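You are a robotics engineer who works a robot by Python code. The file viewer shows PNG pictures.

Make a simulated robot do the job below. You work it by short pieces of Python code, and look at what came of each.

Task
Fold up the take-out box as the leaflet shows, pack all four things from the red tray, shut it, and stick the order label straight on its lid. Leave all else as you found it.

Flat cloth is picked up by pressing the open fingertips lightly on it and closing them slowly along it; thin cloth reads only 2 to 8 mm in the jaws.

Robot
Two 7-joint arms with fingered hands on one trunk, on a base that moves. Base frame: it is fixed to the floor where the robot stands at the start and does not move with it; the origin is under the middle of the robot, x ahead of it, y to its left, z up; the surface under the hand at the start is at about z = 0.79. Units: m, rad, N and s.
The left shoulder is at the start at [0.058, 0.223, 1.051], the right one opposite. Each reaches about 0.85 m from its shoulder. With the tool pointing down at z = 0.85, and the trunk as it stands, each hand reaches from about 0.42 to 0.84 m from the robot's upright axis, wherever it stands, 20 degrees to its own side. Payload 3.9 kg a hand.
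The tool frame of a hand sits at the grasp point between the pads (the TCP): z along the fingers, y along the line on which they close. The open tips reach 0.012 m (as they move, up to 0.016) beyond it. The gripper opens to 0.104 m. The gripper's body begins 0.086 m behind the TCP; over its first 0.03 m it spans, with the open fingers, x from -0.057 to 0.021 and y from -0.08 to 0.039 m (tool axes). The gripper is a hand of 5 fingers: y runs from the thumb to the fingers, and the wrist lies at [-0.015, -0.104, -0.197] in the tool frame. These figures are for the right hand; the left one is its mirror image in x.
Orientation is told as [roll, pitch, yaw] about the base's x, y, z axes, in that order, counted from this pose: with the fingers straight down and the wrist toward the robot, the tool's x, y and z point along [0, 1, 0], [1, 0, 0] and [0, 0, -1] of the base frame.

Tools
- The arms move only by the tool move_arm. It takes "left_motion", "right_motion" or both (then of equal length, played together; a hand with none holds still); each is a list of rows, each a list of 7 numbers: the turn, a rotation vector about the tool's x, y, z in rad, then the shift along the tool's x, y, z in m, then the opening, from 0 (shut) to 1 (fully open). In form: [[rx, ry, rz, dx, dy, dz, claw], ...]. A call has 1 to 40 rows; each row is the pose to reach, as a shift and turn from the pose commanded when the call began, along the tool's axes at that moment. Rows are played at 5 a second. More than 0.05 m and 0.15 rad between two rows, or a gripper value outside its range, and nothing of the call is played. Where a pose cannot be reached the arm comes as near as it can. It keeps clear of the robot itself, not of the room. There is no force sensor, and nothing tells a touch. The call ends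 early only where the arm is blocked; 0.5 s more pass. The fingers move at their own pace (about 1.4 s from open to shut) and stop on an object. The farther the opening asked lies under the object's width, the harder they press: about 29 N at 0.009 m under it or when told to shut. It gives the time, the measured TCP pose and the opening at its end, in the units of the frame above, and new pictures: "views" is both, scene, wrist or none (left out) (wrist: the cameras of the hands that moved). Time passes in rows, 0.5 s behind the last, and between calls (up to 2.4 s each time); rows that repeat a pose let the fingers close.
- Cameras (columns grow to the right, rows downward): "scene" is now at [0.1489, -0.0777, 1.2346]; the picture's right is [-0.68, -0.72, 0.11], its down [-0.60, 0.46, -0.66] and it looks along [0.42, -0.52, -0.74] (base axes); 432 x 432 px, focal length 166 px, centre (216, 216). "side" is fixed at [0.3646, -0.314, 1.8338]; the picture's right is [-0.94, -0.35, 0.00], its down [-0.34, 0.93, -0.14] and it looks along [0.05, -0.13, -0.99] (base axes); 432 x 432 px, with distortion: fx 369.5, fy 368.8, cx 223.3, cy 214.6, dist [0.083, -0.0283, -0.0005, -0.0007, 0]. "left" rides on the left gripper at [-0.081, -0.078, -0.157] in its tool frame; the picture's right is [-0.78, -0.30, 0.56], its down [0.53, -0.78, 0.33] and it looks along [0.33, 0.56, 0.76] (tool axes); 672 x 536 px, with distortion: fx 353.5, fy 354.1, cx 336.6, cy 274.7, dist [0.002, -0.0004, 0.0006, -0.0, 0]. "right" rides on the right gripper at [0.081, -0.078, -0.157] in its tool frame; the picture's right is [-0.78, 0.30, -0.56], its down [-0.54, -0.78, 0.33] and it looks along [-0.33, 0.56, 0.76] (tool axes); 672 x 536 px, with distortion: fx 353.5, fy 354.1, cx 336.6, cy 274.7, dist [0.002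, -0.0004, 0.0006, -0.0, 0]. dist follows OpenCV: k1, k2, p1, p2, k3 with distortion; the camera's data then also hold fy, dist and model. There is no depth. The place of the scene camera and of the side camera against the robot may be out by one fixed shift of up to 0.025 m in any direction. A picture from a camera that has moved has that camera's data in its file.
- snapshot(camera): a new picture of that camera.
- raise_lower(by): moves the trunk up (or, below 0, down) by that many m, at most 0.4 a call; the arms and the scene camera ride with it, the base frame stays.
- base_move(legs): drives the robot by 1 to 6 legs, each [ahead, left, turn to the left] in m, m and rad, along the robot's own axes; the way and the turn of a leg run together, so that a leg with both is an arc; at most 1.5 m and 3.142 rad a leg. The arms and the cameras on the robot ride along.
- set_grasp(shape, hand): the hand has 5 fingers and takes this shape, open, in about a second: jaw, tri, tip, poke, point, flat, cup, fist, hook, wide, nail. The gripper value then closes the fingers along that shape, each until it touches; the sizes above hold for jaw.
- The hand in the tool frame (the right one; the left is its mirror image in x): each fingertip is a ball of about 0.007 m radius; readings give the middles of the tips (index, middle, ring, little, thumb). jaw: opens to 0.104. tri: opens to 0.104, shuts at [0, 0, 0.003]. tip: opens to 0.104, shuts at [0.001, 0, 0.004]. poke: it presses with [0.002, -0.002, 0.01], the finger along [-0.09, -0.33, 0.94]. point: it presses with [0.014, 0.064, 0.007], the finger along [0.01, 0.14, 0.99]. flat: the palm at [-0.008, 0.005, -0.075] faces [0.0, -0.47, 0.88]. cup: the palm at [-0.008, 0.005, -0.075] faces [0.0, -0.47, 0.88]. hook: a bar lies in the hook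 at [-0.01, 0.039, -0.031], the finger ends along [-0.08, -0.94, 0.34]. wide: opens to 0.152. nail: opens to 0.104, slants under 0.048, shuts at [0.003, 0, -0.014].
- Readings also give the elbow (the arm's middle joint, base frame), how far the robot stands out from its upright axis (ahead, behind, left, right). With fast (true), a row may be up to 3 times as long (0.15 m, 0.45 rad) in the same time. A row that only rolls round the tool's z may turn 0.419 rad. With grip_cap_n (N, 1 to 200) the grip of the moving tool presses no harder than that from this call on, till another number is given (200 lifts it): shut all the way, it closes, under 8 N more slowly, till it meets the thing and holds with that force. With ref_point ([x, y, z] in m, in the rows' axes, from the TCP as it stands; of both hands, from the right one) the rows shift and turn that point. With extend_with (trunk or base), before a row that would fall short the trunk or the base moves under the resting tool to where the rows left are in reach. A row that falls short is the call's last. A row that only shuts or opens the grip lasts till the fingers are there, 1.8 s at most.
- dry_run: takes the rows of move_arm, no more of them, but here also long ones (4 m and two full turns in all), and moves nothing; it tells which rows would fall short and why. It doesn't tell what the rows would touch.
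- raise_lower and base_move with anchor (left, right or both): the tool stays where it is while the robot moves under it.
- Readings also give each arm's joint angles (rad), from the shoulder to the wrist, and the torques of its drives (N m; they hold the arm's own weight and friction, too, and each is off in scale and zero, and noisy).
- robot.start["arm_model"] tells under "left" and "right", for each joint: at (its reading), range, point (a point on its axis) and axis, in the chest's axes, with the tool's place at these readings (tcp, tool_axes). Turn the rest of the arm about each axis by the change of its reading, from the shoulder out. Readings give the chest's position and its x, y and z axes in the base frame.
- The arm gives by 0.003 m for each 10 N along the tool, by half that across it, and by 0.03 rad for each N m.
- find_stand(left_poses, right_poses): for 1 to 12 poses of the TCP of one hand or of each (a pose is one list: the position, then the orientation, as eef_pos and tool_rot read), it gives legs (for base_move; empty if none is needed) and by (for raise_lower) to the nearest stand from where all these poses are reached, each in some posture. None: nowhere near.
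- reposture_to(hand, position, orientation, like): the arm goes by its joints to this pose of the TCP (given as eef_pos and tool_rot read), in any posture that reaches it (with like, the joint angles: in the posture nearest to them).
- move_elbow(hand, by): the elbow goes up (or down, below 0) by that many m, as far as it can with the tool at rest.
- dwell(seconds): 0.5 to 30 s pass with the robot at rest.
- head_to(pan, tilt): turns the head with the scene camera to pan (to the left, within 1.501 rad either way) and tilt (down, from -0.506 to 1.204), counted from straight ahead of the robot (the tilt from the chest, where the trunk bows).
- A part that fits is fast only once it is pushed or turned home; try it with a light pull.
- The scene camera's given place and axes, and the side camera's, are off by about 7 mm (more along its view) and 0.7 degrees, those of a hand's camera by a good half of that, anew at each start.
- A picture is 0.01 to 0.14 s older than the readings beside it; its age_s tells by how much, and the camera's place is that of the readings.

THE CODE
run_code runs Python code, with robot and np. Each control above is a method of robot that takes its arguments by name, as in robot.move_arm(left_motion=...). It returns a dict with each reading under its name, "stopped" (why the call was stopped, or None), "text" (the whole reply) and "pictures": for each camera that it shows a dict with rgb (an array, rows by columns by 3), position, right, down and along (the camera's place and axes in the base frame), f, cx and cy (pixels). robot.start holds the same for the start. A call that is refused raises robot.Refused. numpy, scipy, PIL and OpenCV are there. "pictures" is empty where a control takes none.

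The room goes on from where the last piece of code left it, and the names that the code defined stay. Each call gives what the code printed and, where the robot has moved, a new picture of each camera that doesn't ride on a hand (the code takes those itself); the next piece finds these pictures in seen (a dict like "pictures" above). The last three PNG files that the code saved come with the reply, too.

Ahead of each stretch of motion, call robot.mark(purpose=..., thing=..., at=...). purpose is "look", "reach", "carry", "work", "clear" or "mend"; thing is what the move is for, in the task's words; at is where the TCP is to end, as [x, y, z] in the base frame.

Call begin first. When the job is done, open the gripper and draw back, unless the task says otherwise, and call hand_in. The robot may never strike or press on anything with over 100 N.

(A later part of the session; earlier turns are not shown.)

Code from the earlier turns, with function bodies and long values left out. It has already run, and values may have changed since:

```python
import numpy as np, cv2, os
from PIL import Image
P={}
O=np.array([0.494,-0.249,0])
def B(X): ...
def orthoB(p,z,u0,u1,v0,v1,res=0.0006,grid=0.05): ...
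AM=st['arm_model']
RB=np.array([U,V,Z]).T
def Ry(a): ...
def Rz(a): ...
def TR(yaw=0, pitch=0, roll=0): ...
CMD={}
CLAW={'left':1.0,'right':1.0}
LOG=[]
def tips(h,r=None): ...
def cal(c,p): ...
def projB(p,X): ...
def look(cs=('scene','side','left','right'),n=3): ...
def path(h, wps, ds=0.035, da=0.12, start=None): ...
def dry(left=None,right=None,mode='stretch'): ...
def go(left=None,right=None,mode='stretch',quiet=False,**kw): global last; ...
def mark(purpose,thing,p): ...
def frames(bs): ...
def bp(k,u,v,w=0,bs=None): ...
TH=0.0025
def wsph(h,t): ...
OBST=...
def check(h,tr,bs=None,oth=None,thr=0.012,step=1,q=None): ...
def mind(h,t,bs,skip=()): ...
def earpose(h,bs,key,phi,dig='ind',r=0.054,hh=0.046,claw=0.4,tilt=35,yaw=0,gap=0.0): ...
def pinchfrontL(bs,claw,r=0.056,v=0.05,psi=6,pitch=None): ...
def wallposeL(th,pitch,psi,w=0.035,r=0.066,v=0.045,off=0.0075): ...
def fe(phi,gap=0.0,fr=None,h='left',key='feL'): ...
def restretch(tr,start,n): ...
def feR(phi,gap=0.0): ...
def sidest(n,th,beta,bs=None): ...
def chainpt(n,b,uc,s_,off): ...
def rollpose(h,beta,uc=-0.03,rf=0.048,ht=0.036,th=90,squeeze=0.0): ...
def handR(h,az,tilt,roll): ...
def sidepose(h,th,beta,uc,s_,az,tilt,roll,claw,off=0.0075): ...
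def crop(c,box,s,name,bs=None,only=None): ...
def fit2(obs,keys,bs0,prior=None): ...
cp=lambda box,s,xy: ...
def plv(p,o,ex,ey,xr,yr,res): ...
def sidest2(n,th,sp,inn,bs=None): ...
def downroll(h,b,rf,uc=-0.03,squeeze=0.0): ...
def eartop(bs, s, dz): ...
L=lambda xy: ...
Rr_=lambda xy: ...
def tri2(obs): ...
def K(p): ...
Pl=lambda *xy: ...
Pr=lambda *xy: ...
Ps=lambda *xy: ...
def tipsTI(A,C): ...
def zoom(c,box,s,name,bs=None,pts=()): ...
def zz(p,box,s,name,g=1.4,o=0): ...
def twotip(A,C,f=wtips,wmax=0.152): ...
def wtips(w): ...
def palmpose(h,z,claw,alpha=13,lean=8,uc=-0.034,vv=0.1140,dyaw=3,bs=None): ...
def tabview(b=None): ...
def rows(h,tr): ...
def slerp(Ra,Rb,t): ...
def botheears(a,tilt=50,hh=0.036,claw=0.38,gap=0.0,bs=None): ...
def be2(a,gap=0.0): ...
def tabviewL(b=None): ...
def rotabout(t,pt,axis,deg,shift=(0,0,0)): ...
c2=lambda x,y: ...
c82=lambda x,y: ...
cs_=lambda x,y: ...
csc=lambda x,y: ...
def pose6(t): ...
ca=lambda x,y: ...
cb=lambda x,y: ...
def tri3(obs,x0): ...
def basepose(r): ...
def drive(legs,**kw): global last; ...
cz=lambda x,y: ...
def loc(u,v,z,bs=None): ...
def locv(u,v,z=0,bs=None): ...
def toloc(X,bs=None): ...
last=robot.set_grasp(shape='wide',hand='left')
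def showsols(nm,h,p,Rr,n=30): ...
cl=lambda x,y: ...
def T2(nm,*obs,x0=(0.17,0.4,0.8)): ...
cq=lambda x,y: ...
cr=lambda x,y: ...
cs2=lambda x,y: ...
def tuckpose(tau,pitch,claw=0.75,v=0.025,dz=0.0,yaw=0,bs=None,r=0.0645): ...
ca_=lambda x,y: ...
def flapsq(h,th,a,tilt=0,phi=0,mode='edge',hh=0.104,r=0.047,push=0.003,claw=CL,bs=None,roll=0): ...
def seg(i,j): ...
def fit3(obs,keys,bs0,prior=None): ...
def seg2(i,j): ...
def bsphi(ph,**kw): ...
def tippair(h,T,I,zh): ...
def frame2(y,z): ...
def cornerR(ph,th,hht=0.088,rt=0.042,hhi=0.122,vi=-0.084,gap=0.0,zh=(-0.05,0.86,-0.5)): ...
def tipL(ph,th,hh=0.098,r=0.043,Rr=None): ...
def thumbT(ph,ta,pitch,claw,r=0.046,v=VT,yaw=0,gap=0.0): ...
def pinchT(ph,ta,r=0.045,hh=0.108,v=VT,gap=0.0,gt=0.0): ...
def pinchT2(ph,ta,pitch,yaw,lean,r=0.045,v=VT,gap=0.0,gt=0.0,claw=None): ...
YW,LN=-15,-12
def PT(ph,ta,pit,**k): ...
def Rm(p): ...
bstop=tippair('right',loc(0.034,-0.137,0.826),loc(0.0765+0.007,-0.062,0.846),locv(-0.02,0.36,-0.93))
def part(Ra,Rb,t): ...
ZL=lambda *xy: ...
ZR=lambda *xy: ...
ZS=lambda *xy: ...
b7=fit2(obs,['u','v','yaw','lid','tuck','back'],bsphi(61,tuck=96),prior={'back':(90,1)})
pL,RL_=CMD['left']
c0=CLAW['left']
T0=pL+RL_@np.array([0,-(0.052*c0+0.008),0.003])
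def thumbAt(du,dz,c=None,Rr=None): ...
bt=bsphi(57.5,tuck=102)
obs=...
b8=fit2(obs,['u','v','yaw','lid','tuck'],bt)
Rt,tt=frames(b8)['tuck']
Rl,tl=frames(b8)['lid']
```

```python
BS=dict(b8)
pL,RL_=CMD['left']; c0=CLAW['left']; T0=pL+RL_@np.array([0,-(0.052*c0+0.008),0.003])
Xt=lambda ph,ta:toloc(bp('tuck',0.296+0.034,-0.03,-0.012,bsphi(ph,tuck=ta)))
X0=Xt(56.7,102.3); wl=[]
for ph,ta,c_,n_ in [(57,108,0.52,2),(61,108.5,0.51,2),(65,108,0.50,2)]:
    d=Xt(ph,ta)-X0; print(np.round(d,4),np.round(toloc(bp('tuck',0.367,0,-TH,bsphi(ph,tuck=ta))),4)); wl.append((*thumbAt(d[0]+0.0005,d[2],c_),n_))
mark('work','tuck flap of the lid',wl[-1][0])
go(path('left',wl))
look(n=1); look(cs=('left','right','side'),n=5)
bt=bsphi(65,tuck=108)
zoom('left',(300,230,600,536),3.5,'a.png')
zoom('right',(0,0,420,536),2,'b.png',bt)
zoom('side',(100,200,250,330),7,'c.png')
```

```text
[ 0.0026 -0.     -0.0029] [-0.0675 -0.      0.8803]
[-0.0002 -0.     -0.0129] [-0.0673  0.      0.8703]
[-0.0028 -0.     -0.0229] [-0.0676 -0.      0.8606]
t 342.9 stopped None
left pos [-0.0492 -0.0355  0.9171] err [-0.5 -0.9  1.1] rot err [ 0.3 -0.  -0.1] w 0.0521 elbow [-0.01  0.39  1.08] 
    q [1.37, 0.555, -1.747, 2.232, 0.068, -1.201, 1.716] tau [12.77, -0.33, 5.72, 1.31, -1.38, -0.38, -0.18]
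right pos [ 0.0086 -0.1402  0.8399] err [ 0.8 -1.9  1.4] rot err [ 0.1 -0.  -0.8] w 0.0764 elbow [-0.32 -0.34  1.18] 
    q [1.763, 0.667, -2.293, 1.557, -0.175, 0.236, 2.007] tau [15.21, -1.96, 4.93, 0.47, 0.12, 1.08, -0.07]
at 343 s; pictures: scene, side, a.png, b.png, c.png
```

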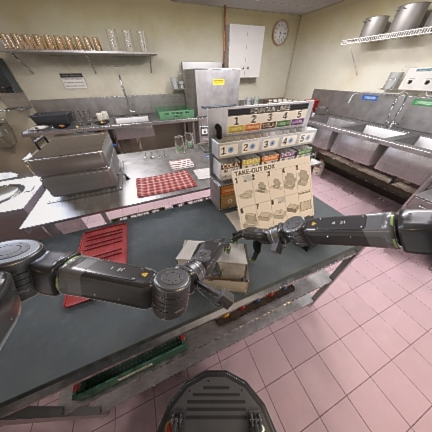

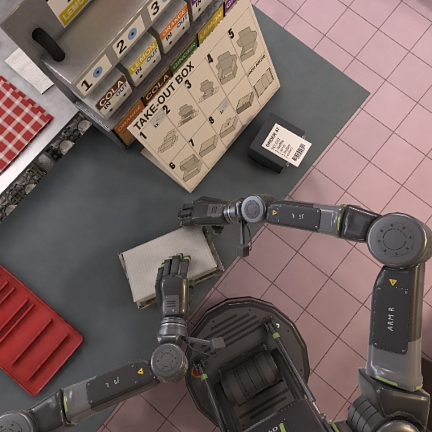

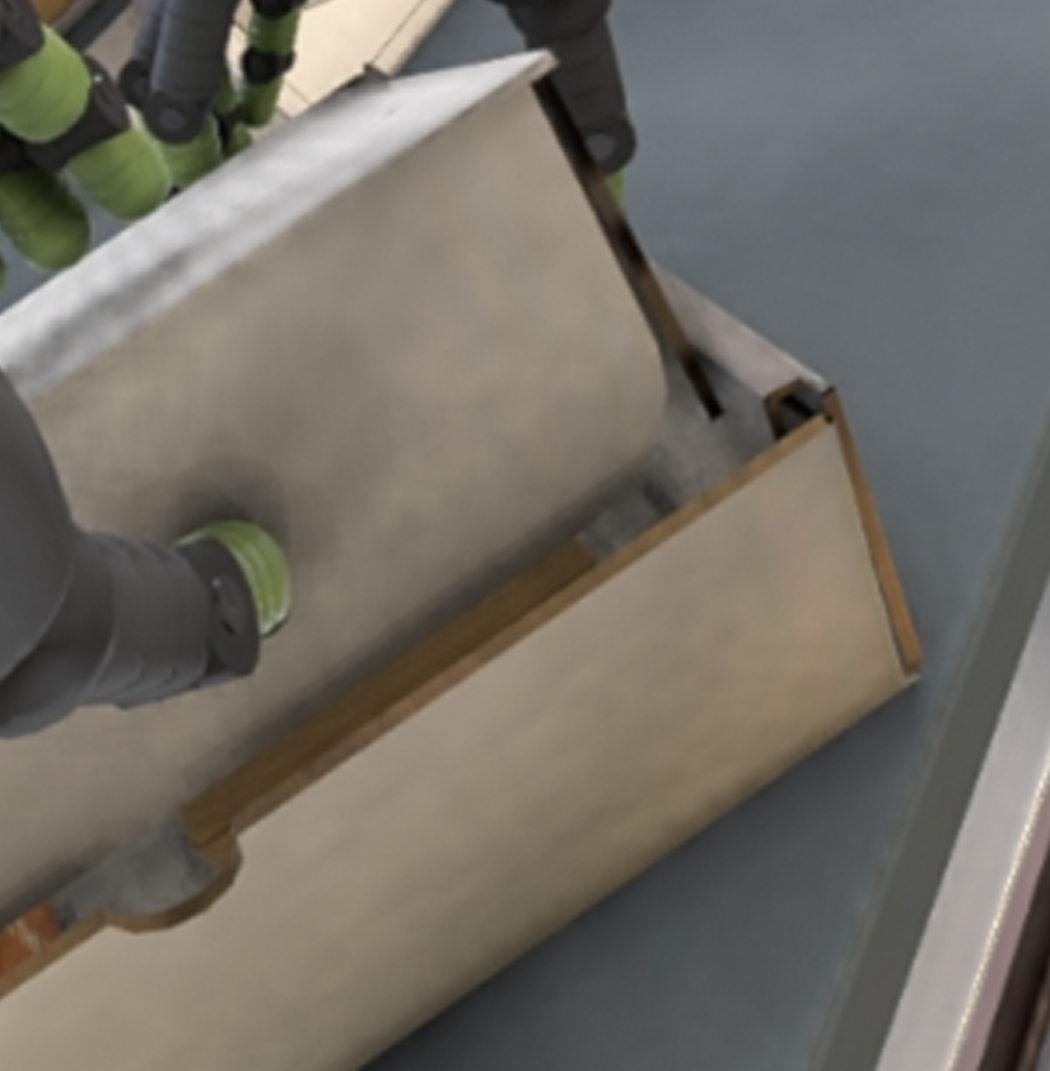

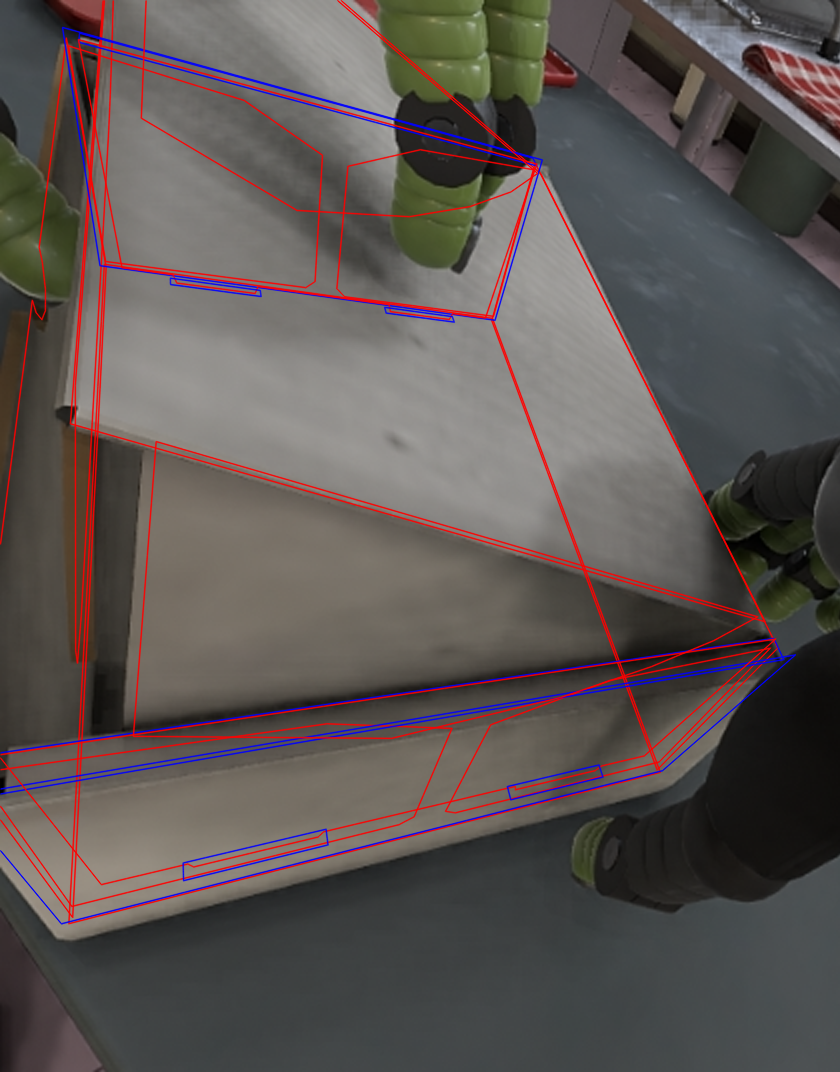

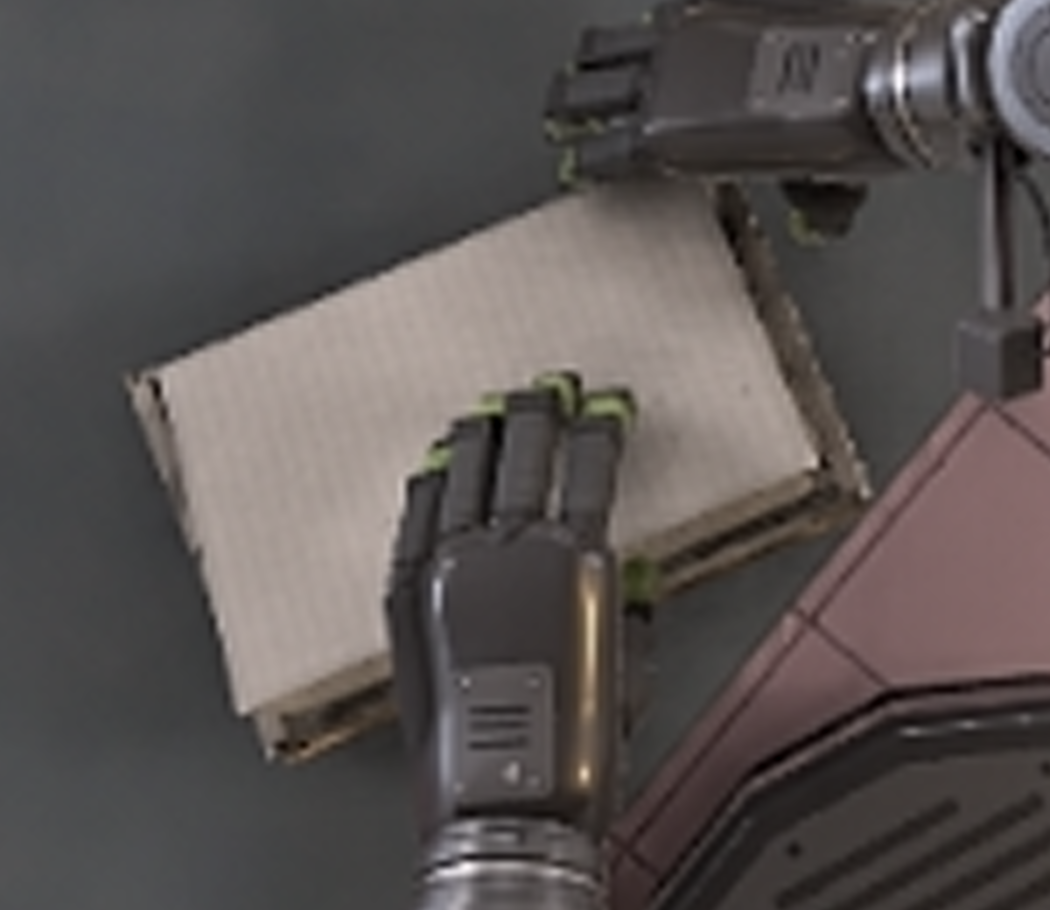

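```python
def pressL(ph,pit,claw,hh=0.114,v=-0.04,ta=100):
    b=bsphi(ph,tuck=ta); Rr=Rz(b['yaw'])@TR(YW,pit)@Ry(LN); Rl,tl=frames(b)['lid']
    X,rr,N=wsph('left',(np.zeros(3),Rr,claw)); m=np.isin(N,['indT','midT','ringT']); Y=X[m]@Rl
    it=(Rr@np.array([-0.006,0.052*claw+0.007,0.0035]))@Rl
    p=np.array([0.1525+hh-it[0],v-it[1],-TH-(Y[:,2]+rr[m]).max()])
    return (tl+Rl@p,Rr,claw),b
print('now',np.round(toloc(tips('left')),4))
S3=[pressL(66,29,0.43,hh=0.113,v=-0.049,ta=107),pressL(69,28,0.55,hh=0.116,v=-0.049,ta=102),pressL(75,25,0.62,hh=0.118,v=-0.048,ta=99),pressL(83,22,0.62,hh=0.118,v=-0.046,ta=95),pressL(89,20,0.62,hh=0.118,v=-0.045,ta=90),pressL(92,20,0.62,hh=0.118,v=-0.045,ta=88)]
for a,b in S3:
    X,rr,N=wsph('left',a); print(np.round(toloc(a[0]),3),'thumb',np.round(toloc(X[N=='thT'][-1]),4))
check('left',[a for a,b in S3],[b for a,b in S3],bstop,thr=0.015)
```

```text
now [[-0.0119 -0.0525  0.9289]
 [-0.0065 -0.0365  0.9268]
 [-0.003  -0.0197  0.9273]
 [-0.0006 -0.003   0.9363]
 [-0.0689 -0.0322  0.9001]]
[-0.05  -0.036  0.913] thumb [-0.0747 -0.0298  0.8954]
[-0.061 -0.034  0.906] thumb [-0.0912 -0.0268  0.8867]
[-0.072 -0.032  0.897] thumb [-0.1057 -0.0237  0.8771]
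[-0.077 -0.03   0.884] thumb [-0.1119 -0.0212  0.866 ]
[-0.079 -0.029  0.874] thumb [-0.115  -0.02    0.8571]
[-0.08  -0.029  0.868] thumb [-0.1156 -0.02    0.8514]
  0 [-0.056 -0.029  0.913]  lid:midT 0,indT 1,ringT 2,litT 12; tuck:thT 4,th2 15
  1 [-0.065 -0.023  0.906]  lid:midT 0,indT 1,ringT 2,litT 12
  2 [-0.074 -0.016  0.897]  lid:midT 0,ringT 1,indT 2,litT 12
  3 [-0.078 -0.012  0.884]  lid:midT 0,ringT 0,indT 3,litT 11
  4 [-0.079 -0.01   0.874]  lid:midT 0,ringT 0,indT 4,litT 11
  5 [-0.08  -0.01   0.868]  lid:midT 0,ringT 0,indT 4,litT 11
  q end [ 1.3   0.57 -1.81  2.26  0.07 -1.2   1.73]
at 343 s; pictures: none, as the robot has not moved
```

```python
mark('work','lid of the take-out box',S3[-1][0][0])
ref0=last
go(path('left',[(*S3[0][0],2),(*S3[1][0],2),(*S3[2][0],1),(*S3[3][0],2),(*S3[4][0],1),(*S3[5][0],2)]))
look(n=1); look(cs=('left','right','side'),n=5)
bt=bsphi(90,tuck=90)
zoom('left',(200,180,672,536),2.2,'a.png')
zoom('right',(0,0,420,536),2,'b.png')
zoom('side',(100,200,250,330),7,'c.png')
print(np.round(toloc(tips('left')),4))
```

```text
t 345.2 stopped None
left pos [-0.0795 -0.0111  0.8674] err [ 0.4 -1.3 -0.5] rot err [ 0.1 -0.4  0. ] w 0.0635 elbow [-0.02  0.4   1.06] 
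    q [1.302, 0.579, -1.799, 2.267, 0.072, -1.206, 1.717] tau [10.37, -0.68, 4.17, 3.27, -0.59, 0.06, -0.08]
right pos [ 0.0081 -0.1378  0.839 ] err [0.3 0.5 0.5] rot err [ 0.1 -0.  -0.2] w 0.077 elbow [-0.32 -0.34  1.18] 
    q [1.772, 0.668, -2.297, 1.564, -0.176, 0.239, 2.007] tau [16.61, -0.74, 5.54, -0.64, 0.21, -0.17, 0.02]
[[-0.0432 -0.0468  0.8786]
 [-0.0391 -0.0309  0.8748]
 [-0.035  -0.0128  0.8762]
 [-0.0301  0.003   0.885 ]
 [-0.1142 -0.0199  0.8511]]
at 345 s; pictures: scene, side, a.png, b.png, c.png
```

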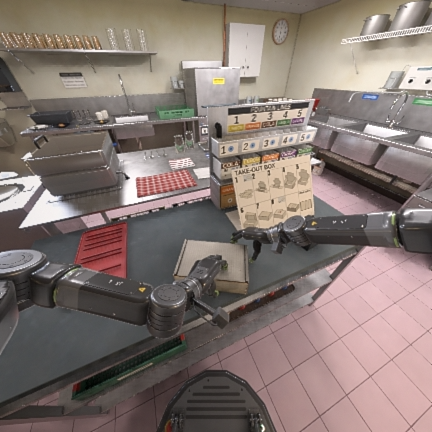

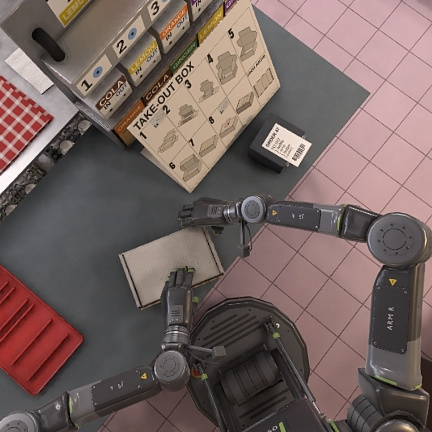

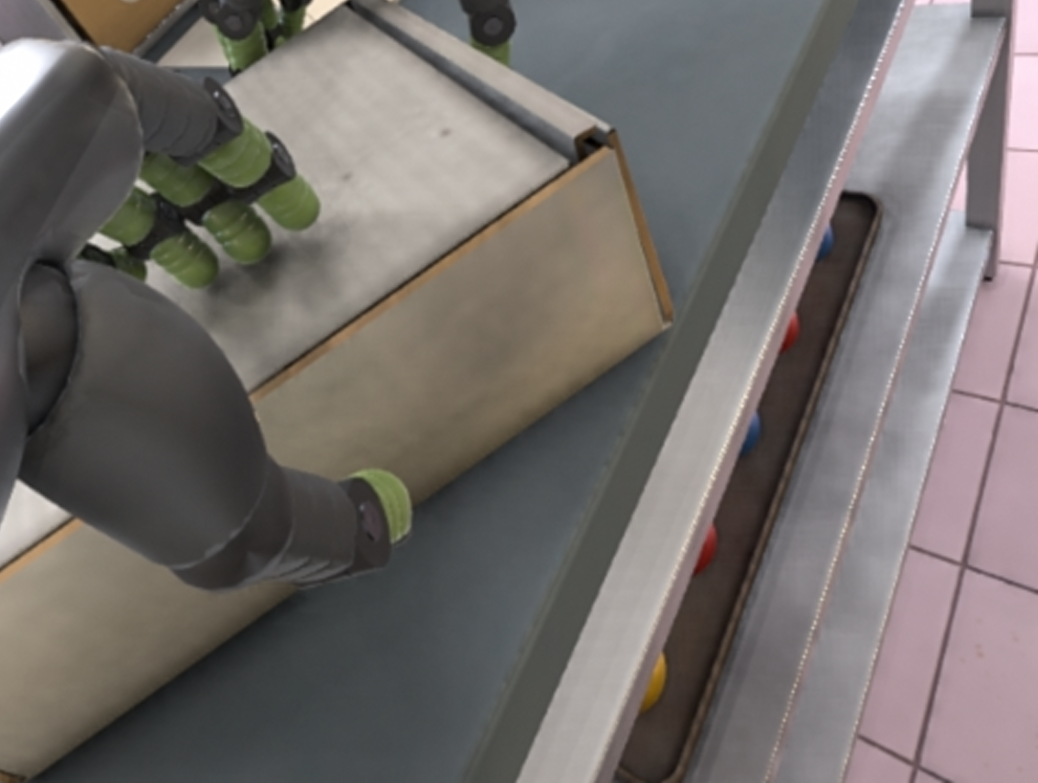

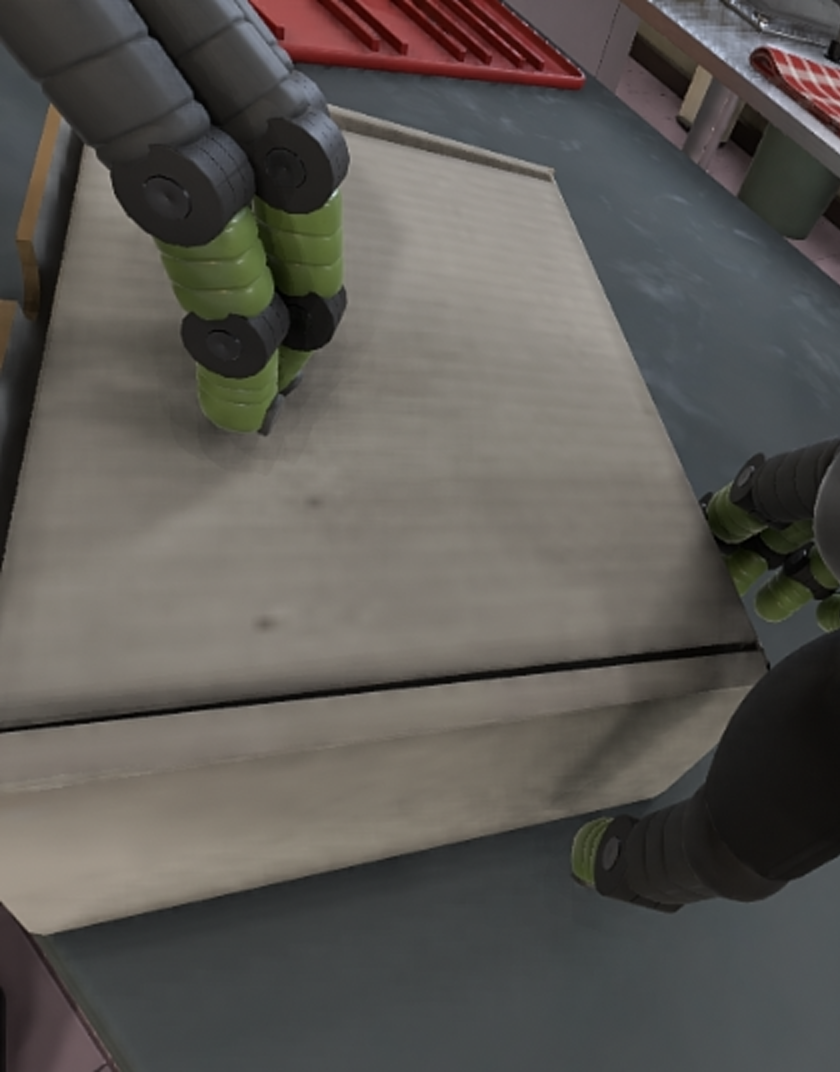

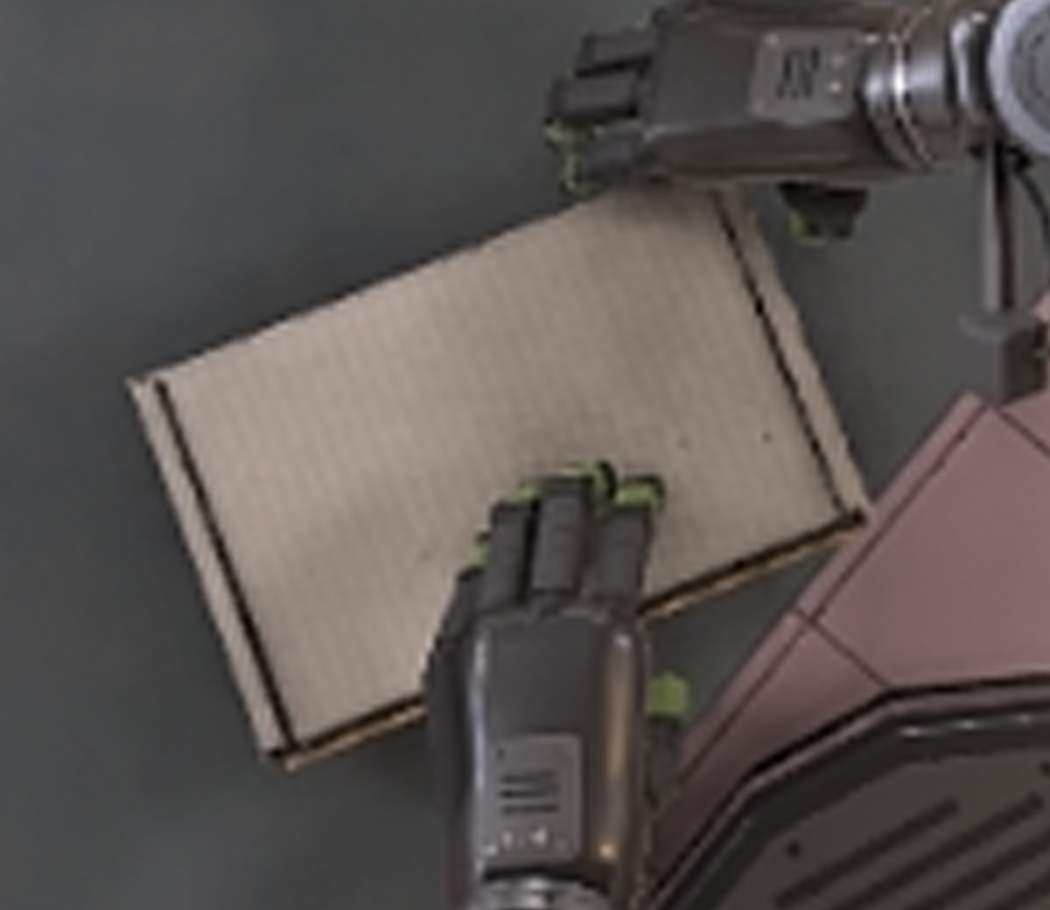

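```python
def rectplane(p,o,ex,ey,w,h,rs=0.0003):
    jj,ii=np.meshgrid(np.arange(int(w/rs)),np.arange(int(h/rs)))
    X=np.array(o)+jj[...,None]*rs*np.array(ex)+ii[...,None]*rs*np.array(ey)
    uv=projB(p,X.reshape(-1,3)).reshape(*jj.shape,2).astype(np.float32)
    return cv2.remap(p['rgb'],uv[...,0],uv[...,1],cv2.INTER_CUBIC)
al_=np.array([0.505,0,0.863])
pr_=cal('right',LOG[592][1]); print(LOG[592][0])
Image.fromarray(rectplane(pr_,np.array([0.105,-0.33,0.79])+0.17*al_,[0,-1,0],-al_,0.33,0.19)).save('a.png')
Image.fromarray(rectplane(P['RL'],np.array([0.105,-0.33,0.79])+0.17*al_,[0,-1,0],-al_,0.33,0.19)).save('b.png')
Image.fromarray(orthoB(P['side'],0.862,-0.14,0.12,-0.58,-0.34,0.0003,0.02)).save('c.png')
```

```text
right
at 345 s; pictures: a.png, b.png, c.png
```

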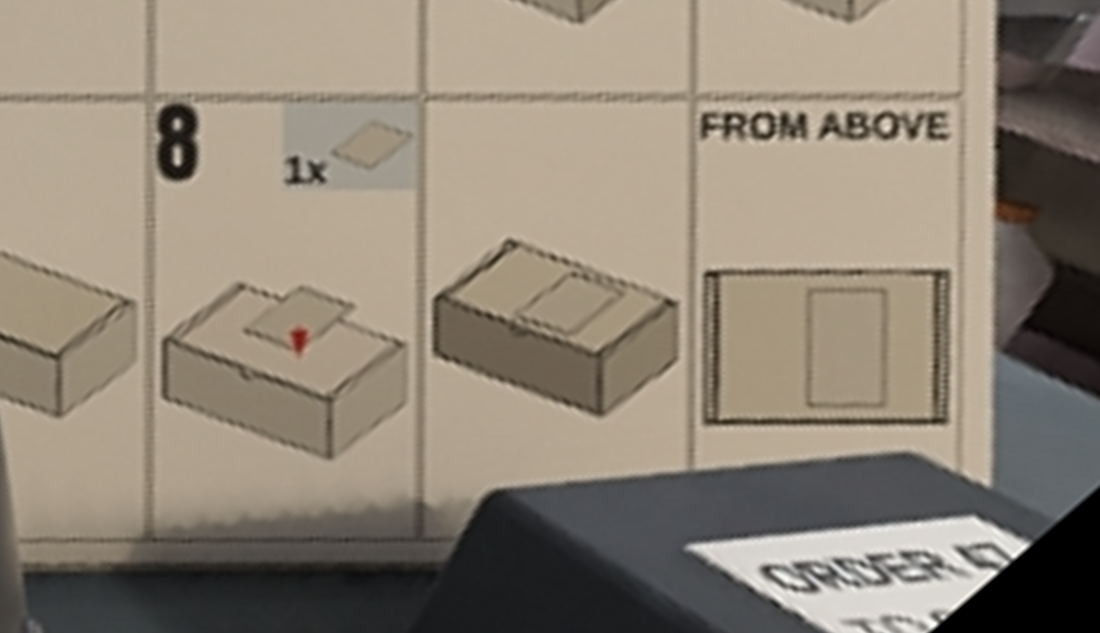

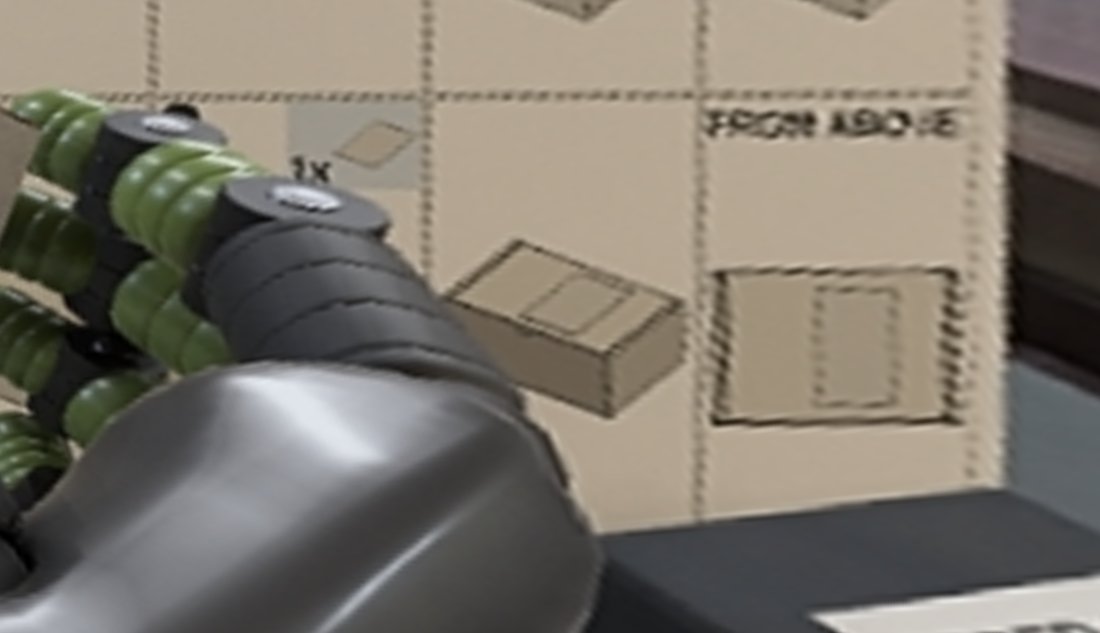

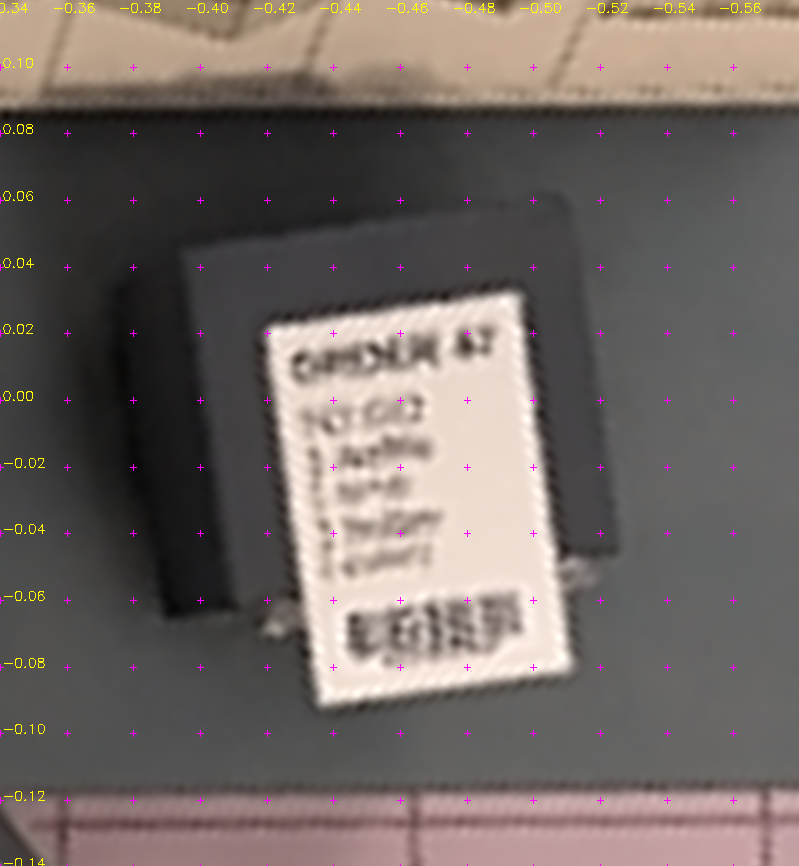

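```python
LBc=np.array([-0.03,-0.465,0.862])
cand=[]
for i,(c,p) in enumerate(LOG):
    if i<430 or c not in('left','right'): continue
    pc=cal(c,p); uv=projB(pc,LBc)[0]; X=O+RB@LBc-np.array(pc['position'])
    if X@np.array(pc['along'])>0.05 and 0<uv[0]<672 and 0<uv[1]<536: cand.append((i,c,np.round(uv).tolist(),round(np.linalg.norm(X),2),np.round(B(pc['position']),2).tolist()))
for c in cand: print(c)
```

```text
(440, 'left', [193.0, 147.0], np.float64(0.56), [-0.06, 0.07, 1.03])
(444, 'left', [193.0, 147.0], np.float64(0.56), [-0.06, 0.07, 1.03])
(466, 'left', [126.0, 69.0], np.float64(0.61), [-0.02, 0.14, 0.94])
(478, 'left', [98.0, 81.0], np.float64(0.62), [-0.04, 0.15, 0.96])
(481, 'left', [98.0, 81.0], np.float64(0.62), [-0.04, 0.15, 0.96])
(494, 'left', [119.0, 98.0], np.float64(0.62), [-0.04, 0.15, 0.97])
(495, 'left', [119.0, 98.0], np.float64(0.62), [-0.04, 0.15, 0.97])
(556, 'right', [518.0, 137.0], np.float64(0.43), [-0.14, -0.1, 1.05])
(560, 'right', [518.0, 137.0], np.float64(0.43), [-0.14, -0.1, 1.05])
(564, 'right', [459.0, 164.0], np.float64(0.48), [-0.14, -0.03, 1.05])
(568, 'right', [459.0, 164.0], np.float64(0.48), [-0.14, -0.03, 1.05])
(572, 'right', [510.0, 105.0], np.float64(0.49), [-0.19, -0.04, 1.05])
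(576, 'right', [510.0, 105.0], np.float64(0.49), [-0.19, -0.04, 1.05])
(579, 'left', [592.0, 435.0], np.float64(0.7), [-0.05, 0.2, 1.09])
(583, 'left', [592.0, 435.0], np.float64(0.7), [-0.05, 0.2, 1.09])
(587, 'left', [592.0, 435.0], np.float64(0.7), [-0.05, 0.2, 1.09])
(591, 'left', [592.0, 435.0], np.float64(0.7), [-0.05, 0.2, 1.09])
(595, 'left', [611.0, 171.0], np.float64(0.71), [-0.04, 0.2, 1.09])
(599, 'left', [611.0, 171.0], np.float64(0.71), [-0.04, 0.2, 1.09])
(601, 'left', [611.0, 171.0], np.float64(0.71), [-0.04, 0.2, 1.09])
(607, 'left', [615.0, 209.0], np.float64(0.7), [-0.0, 0.18, 1.13])
(611, 'left', [615.0, 209.0], np.float64(0.7), [-0.0, 0.18, 1.13])
(615, 'left', [610.0, 191.0], np.float64(0.7), [-0.02, 0.19, 1.11])
(619, 'left', [610.0, 191.0], np.float64(0.7), [-0.02, 0.19, 1.11])
(623, 'left', [619.0, 154.0], np.float64(0.7), [-0.05, 0.2, 1.07])
(627, 'left', [619.0, 154.0], np.float64(0.7), [-0.05, 0.2, 1.07])
(632, 'left', [571.0, 108.0], np.float64(0.56), [-0.19, 0.02, 1.1])
(636, 'left', [571.0, 108.0], np.float64(0.56), [-0.19, 0.02, 1.1])
(640, 'left', [573.0, 98.0], np.float64(0.55), [-0.19, 0.03, 1.04])
(644, 'left', [573.0, 98.0], np.float64(0.55), [-0.19, 0.03, 1.04])
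(646, 'left', [573.0, 98.0], np.float64(0.55), [-0.19, 0.03, 1.04])
(651, 'left', [582.0, 104.0], np.float64(0.55), [-0.19, 0.02, 1.05])
(653, 'left', [582.0, 104.0], np.float64(0.55), [-0.19, 0.02, 1.05])
(658, 'left', [577.0, 87.0], np.float64(0.54), [-0.19, 0.02, 1.03])
(660, 'left', [577.0, 87.0], np.float64(0.54), [-0.19, 0.02, 1.03])
(665, 'left', [534.0, 13.0], np.float64(0.56), [-0.21, 0.04, 1.0])
(667, 'left', [534.0, 13.0], np.float64(0.56), [-0.21, 0.04, 1.0])
at 345 s; pictures: none, as the robot has not moved
```

```python
for k,i in (('A',646),('Bv',560),('C',444)): P[k]=cal(LOG[i][0],LOG[i][1])
zoom('A',(490,45,650,200),6,'a.png'); zoom('Bv',(440,80,600,220),6,'b.png'); zoom('C',(120,90,270,220),6,'c.png')
```

```text
at 345 s; pictures: a.png, b.png, c.png
```

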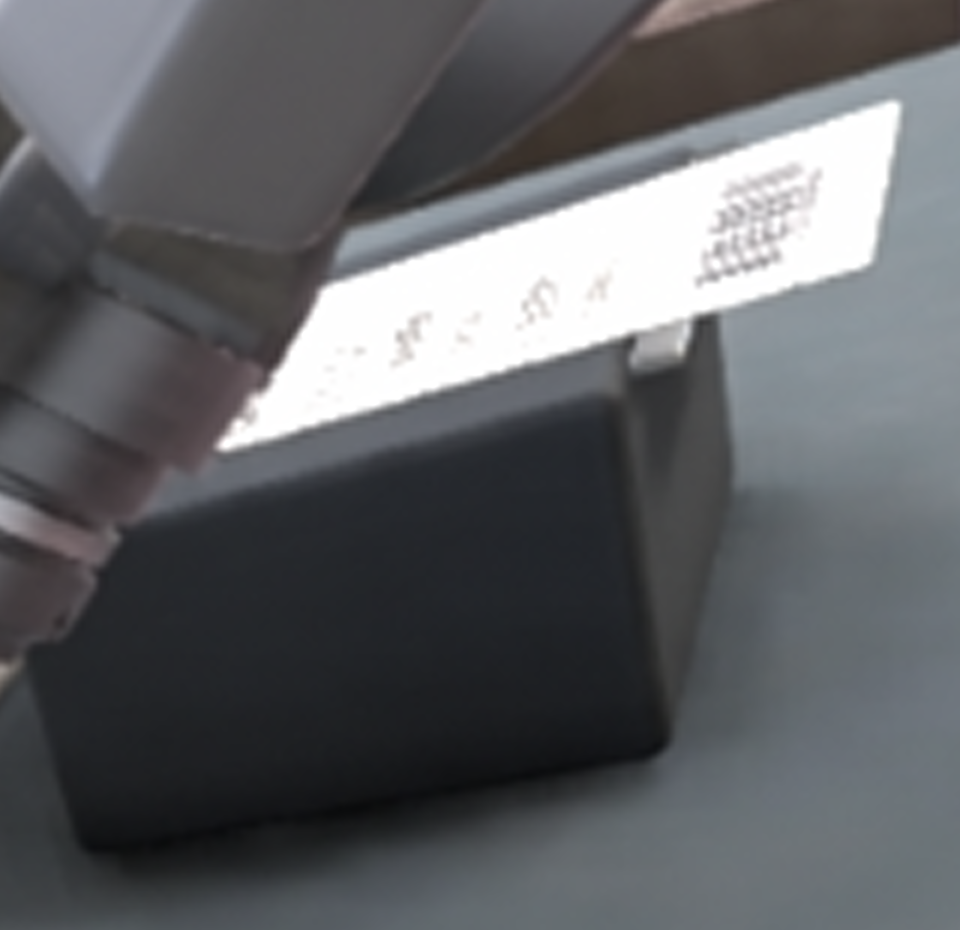

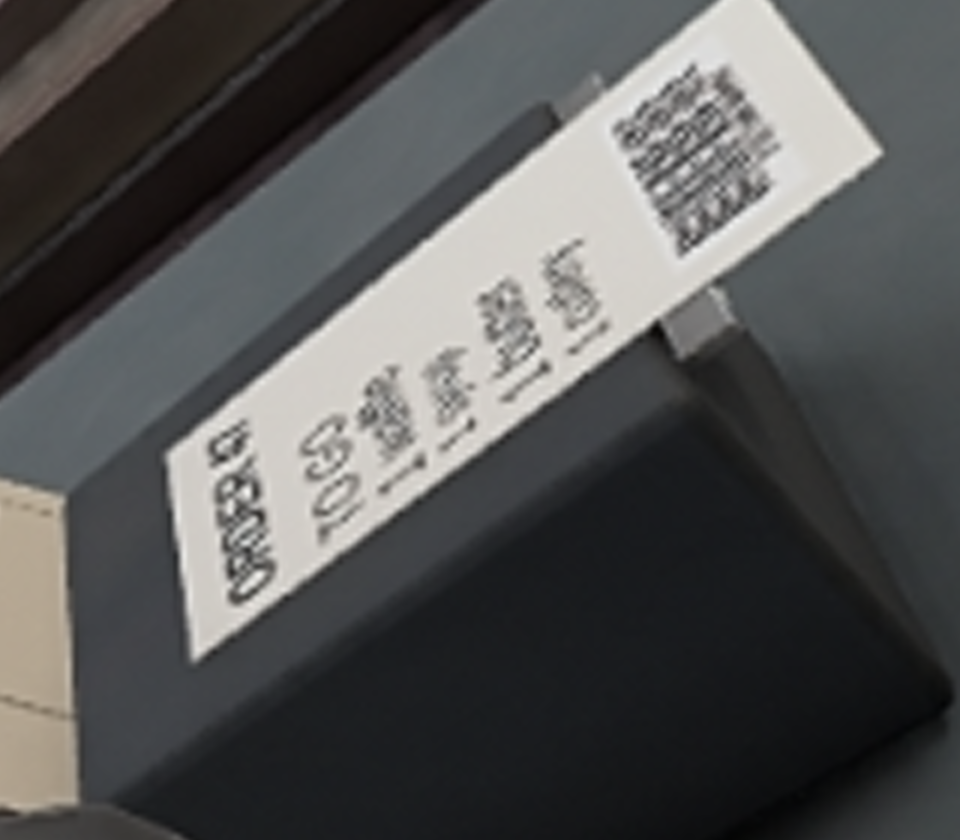

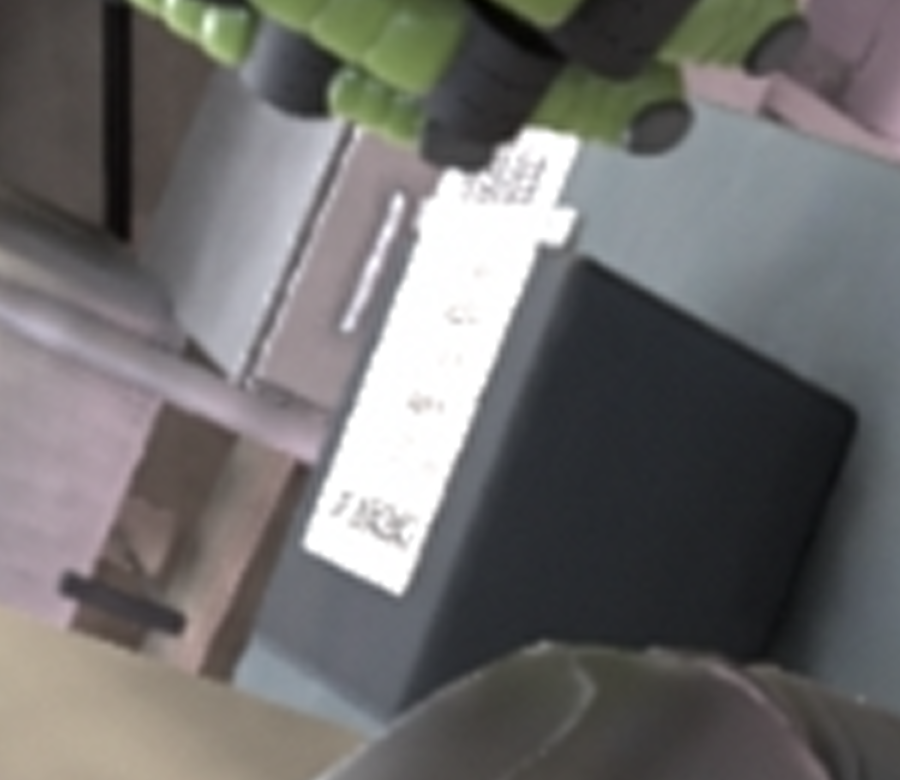

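```python
ZA=lambda *xy:cp(np.array([490,45]),6,xy); ZB=lambda *xy:cp(np.array([440,80]),6,xy); ZC=lambda *xy:cp(np.array([120,90]),6,xy)
sp=lambda j,i:projB(P['side'],[0.12-i*0.0003,-0.34-j*0.0003,0.862])[0]
x0=(-0.03,-0.46,0.86)
NL=T2('near-left',('A',ZA(872,265)),('Bv',ZB(885,152)),('side',sp(318,708)),x0=x0)
NR=T2('near-right',('A',ZA(900,102)),('side',sp(574,671)),x0=x0)
FL=T2('far-left',('C',ZC(404,597)),('Bv',ZB(193,663)),('side',sp(264,325)),x0=x0)
FR=T2('far-right',('C',ZC(303,548)),('Bv',ZB(165,452)),('side',sp(521,289)),x0=x0)
LP=T2('lip',('A',ZA(683,356)),('Bv',ZB(738,320)),('side',sp(268,637)),x0=x0)
PBt=T2('printer bottom',('A',ZA(668,750)),('Bv',ZB(955,700)),('side',sp(163,618)),x0=x0)
print(np.linalg.norm(NL-FL),np.linalg.norm(NR-FR),np.linalg.norm(NL-NR),np.linalg.norm(FL-FR),np.degrees(np.arctan2(*(FL+FR-NL-NR)[1::-1])))
```

```text
near-left [-0.0932 -0.434   0.8661] [-0.4  0.4  0.1 -0.5  0.2  0.2]
near-right [-0.0825 -0.5107  0.8661] [-0.1  0.   0.4  0.2]
far-left [ 0.0212 -0.4209  0.8628] [-1.1 -0.2  0.6  0.9  0.8 -0.3]
far-right [ 0.0321 -0.4974  0.8633] [-1.  -0.3  0.6  1.   0.7 -0.2]
lip [-0.0709 -0.4193  0.8642] [ 0.3  0.  -0.2  0.1 -0.2  0. ]
printer bottom [-0.0635 -0.4085  0.7936] [-0.7  0.4  0.3 -0.6  0.2  0.2]
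0.11525440771945134 0.11541981191671423 0.07750326450733137 0.07727387482914706 6.559831906914342
at 345 s; pictures: none, as the robot has not moved
```

```python
LH=6.6; LN_=(NL+NR)/2; LN_[2]=0.8645; ld=np.array([np.cos(np.radians(LH)),np.sin(np.radians(LH)),0])
print(np.round(AM['right']['range'],2), last['right_joint angles'])
print([l for l in last['text'].split('\n') if 'chest' in l or 'trunk' in l or 'stands' in l])
for dy in (0,-15,-30):
  for pit in (90,80):
    Rg=TR(LH+dy,pit); showsols(f'pick dy{dy} pit{pit}','right',LN_+0.011*ld-0.003*Rg[:,2],Rg)
  Rp_=TR(BS['yaw']+dy,70); showsols(f'place dy{dy}','right',loc(-0.045,-0.015,0.91),Rp_)
```

```text
[[-1.15  2.97]
 [-0.4   2.57]
 [-2.57  2.57]
 [ 0.03  2.51]
 [-2.86  2.86]
 [-2.01  2.01]
 [-3.    3.  ]] [1.772, 0.668, -2.297, 1.564, -0.176, 0.239, 2.007]
['trunk travel left (down, up): [-0.271, 0.121]', 'stands out: [0.597, 0.384, 0.453, 0.496]', 'chest position: [0.1212, 0.0507, 1.1535]', 'chest axes: [[0.7479, -0.6613, -0.0565], [0.6624, 0.7491, 0.0005], [0.042, -0.0378, 0.9984]]']
pick dy0 pit90
pick dy0 pit80
  q6 1 n 13 best margin 0.62 [ 0.53  0.78 -0.55  0.65  0.25  1.28  0.8 ] elbow [-0.47 -0.31  0.95]
  q6 -1 n 13 best margin 0.59 [ 0.55  0.42  0.62  0.65  2.14 -1.42 -1.98] elbow [-0.41 -0.25  0.9 ]
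place dy0
  q6 1 n 6 best margin 0.59 [ 0.17  0.2  -1.07  1.92  1.55  1.15 -1.69] elbow [-0.47 -0.13  0.83]
  q6 -1 n 10 best margin 0.59 [ 0.37  0.28 -1.28  1.92 -1.46 -1.37  1.46] elbow [-0.43 -0.17  0.85]
pick dy-15 pit90
  q6 1 n 11 best margin 0.74 [ 0.39  0.66 -0.37  0.77  0.41  1.22  0.49] elbow [-0.47 -0.28  0.91]
  q6 -1 n 12 best margin 0.64 [ 0.49  0.24  0.79  0.77  2.23 -1.34 -2.18] elbow [-0.4  -0.2   0.87]
pick dy-15 pit80
  q6 1 n 11 best margin 0.99 [ 0.28  0.79 -0.37  1.03  0.47  0.96  0.45] elbow [-0.52 -0.3   0.93]
  q6 -1 n 12 best margin 0.64 [ 0.38  0.24  0.7   1.03  2.16 -1.12 -2.01] elbow [-0.42 -0.19  0.86]
place dy-15
  q6 1 n 8 best margin 0.34 [ 0.06 -0.06 -0.94  1.77  1.31  1.22 -1.73] elbow [-0.47 -0.03  0.83]
  q6 -1 n 10 best margin 0.37 [ 0.41  0.11 -1.31  1.77 -1.51 -1.64  1.37] elbow [-0.39 -0.12  0.85]
pick dy-30 pit90
  q6 1 n 11 best margin 0.98 [ 0.25  0.58 -0.21  1.01  0.54  1.03  0.14] elbow [-0.5  -0.25  0.89]
  q6 -1 n 9 best margin 0.45 [ 0.44  0.05  0.88  1.01  2.22 -1.15 -2.32] elbow [-0.38 -0.14  0.85]
pick dy-30 pit80
  q6 1 n 10 best margin 1.09 [ 0.25  0.85 -0.56  1.24  1.07  0.92 -0.13] elbow [-0.53 -0.31  0.94]
  q6 -1 n 13 best margin 0.45 [ 0.34  0.05  0.78  1.24  2.12 -0.9  -2.14] elbow [-0.41 -0.13  0.84]
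place dy-30
  q6 1 n 8 best margin 0.11 [ 0.03 -0.29 -0.83  1.56  1.09  1.36 -1.7 ] elbow [-0.45  0.04  0.84]
  q6 -1 n 11 best margin 0.26 [ 0.36 -0.09 -1.18  1.56 -1.66 -1.74  1.32] elbow [-0.38 -0.06  0.84]
at 345 s; pictures: none, as the robot has not moved
```

```python
BS=bsphi(91,tuck=89)
OBST['label']=([-0.094,-0.512,0.861],[0.033,-0.42,0.868])
DY=-12; RG=TR(LH+DY,88); hd=RG[:,2]*[1,1,0]; hd/=np.linalg.norm(hd)
PG=LN_+0.011*ld-0.003*RG[:,2]
pre=PG-0.055*hd+[0,0,0.001]
pR,RR=CMD['right']
wr=[(pR+locv(0.008,-0.02,0.055),RR,0.74,2),(np.array([-0.075,-0.27,0.94]),part(RR,RG,0.4),0.9,5),(np.array([-0.145,-0.39,0.90]),part(RR,RG,0.85),1.0,5),(pre,RG,1.0,3)]
tR=path('right',wr); print(len(tR))
pL,RL_=CMD['left']
tL=path('left',[(pL+locv(0,0,0.008),RL_,0.62,2),(pL+locv(0.004,0.01,0.03),RL_,0.62,2)]); tL+= [tL[-1]]*(len(tR)-len(tL))
check('right',tR,BS,tL,thr=0.02)
r=dry(tL,tR)
```

```text
15
  0 [ 0.007 -0.149  0.866]  back:indT 0,ind2 12,midT 12,mid2 19; lid:indT 1,ind2 11,midT 14,mid2 20
  14 [-0.135 -0.466  0.866]  table:thT 12
  q end [ 0.43  0.98 -0.99  0.96  1.    1.39  0.31]
15 rows: every row is in reach
left fingertips at the last pose, as now bent (base frame): [[0.438, -0.264, 0.909], [0.453, -0.256, 0.905], [0.468, -0.248, 0.906], [0.483, -0.239, 0.915], [0.408, -0.195, 0.881]]
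right fingertips at the last pose, as now bent (base frame): [[0.218, -0.64, 0.911], [0.21, -0.656, 0.911], [0.2, -0.669, 0.911], [0.182, -0.677, 0.911], [0.211, -0.644, 0.82]]
at 345 s; pictures: scene, side
```

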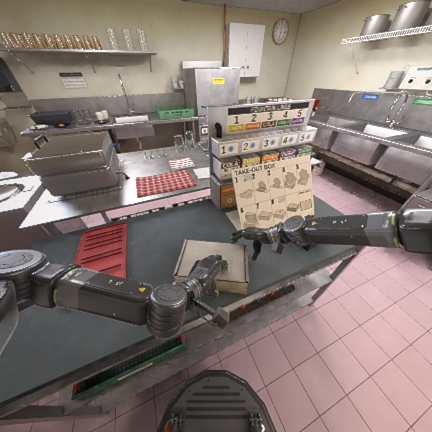

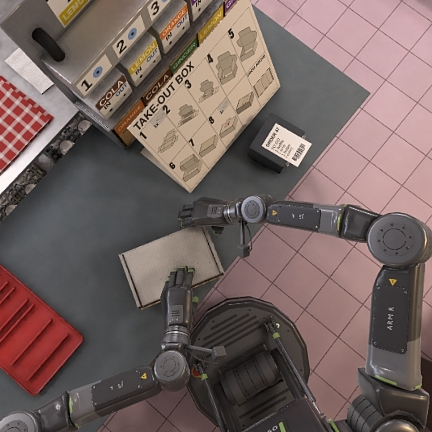

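```python
wr[0]=(pR+locv(0.02,-0.018,0.055),RR,0.74,2); wr[3]=(pre+[0,0,0.003],RG,1.0,3)
tR=path('right',wr)
mark('reach','order label',PG)
go(tL,tR)
look(n=1); look(n=5)
zoom('left',(200,180,672,536),2.2,'a.png')
zoom('right',(0,0,672,536),1.5,'b.png')
zoom('side',(100,100,350,330),4.5,'c.png')
```

```text
t 349.8 stopped None
left pos [-0.0704 -0.0027  0.8979] err [ 1.4 -0.1 -0. ] rot err [ 0.1 -0.2  0.1] w 0.0633 elbow [-0.02  0.41  1.08] 
    q [1.367, 0.625, -1.763, 2.313, 0.169, -1.197, 1.689] tau [12.04, 0.16, 5.7, 3.24, -1.23, 0.07, -0.13]
right pos [-0.1347 -0.4654  0.868 ] err [ 0.   0.2 -0.6] rot err [-0.1 -0.2 -0.4] w 0.1018 elbow [-0.53 -0.33  0.96] 
    q [0.365, 0.956, -0.86, 0.969, 0.918, 1.354, 0.328] tau [8.6, 17.49, 4.1, 1.11, 0.32, 1.25, 0.02]
at 350 s; pictures: scene, side, a.png, b.png, c.png
```

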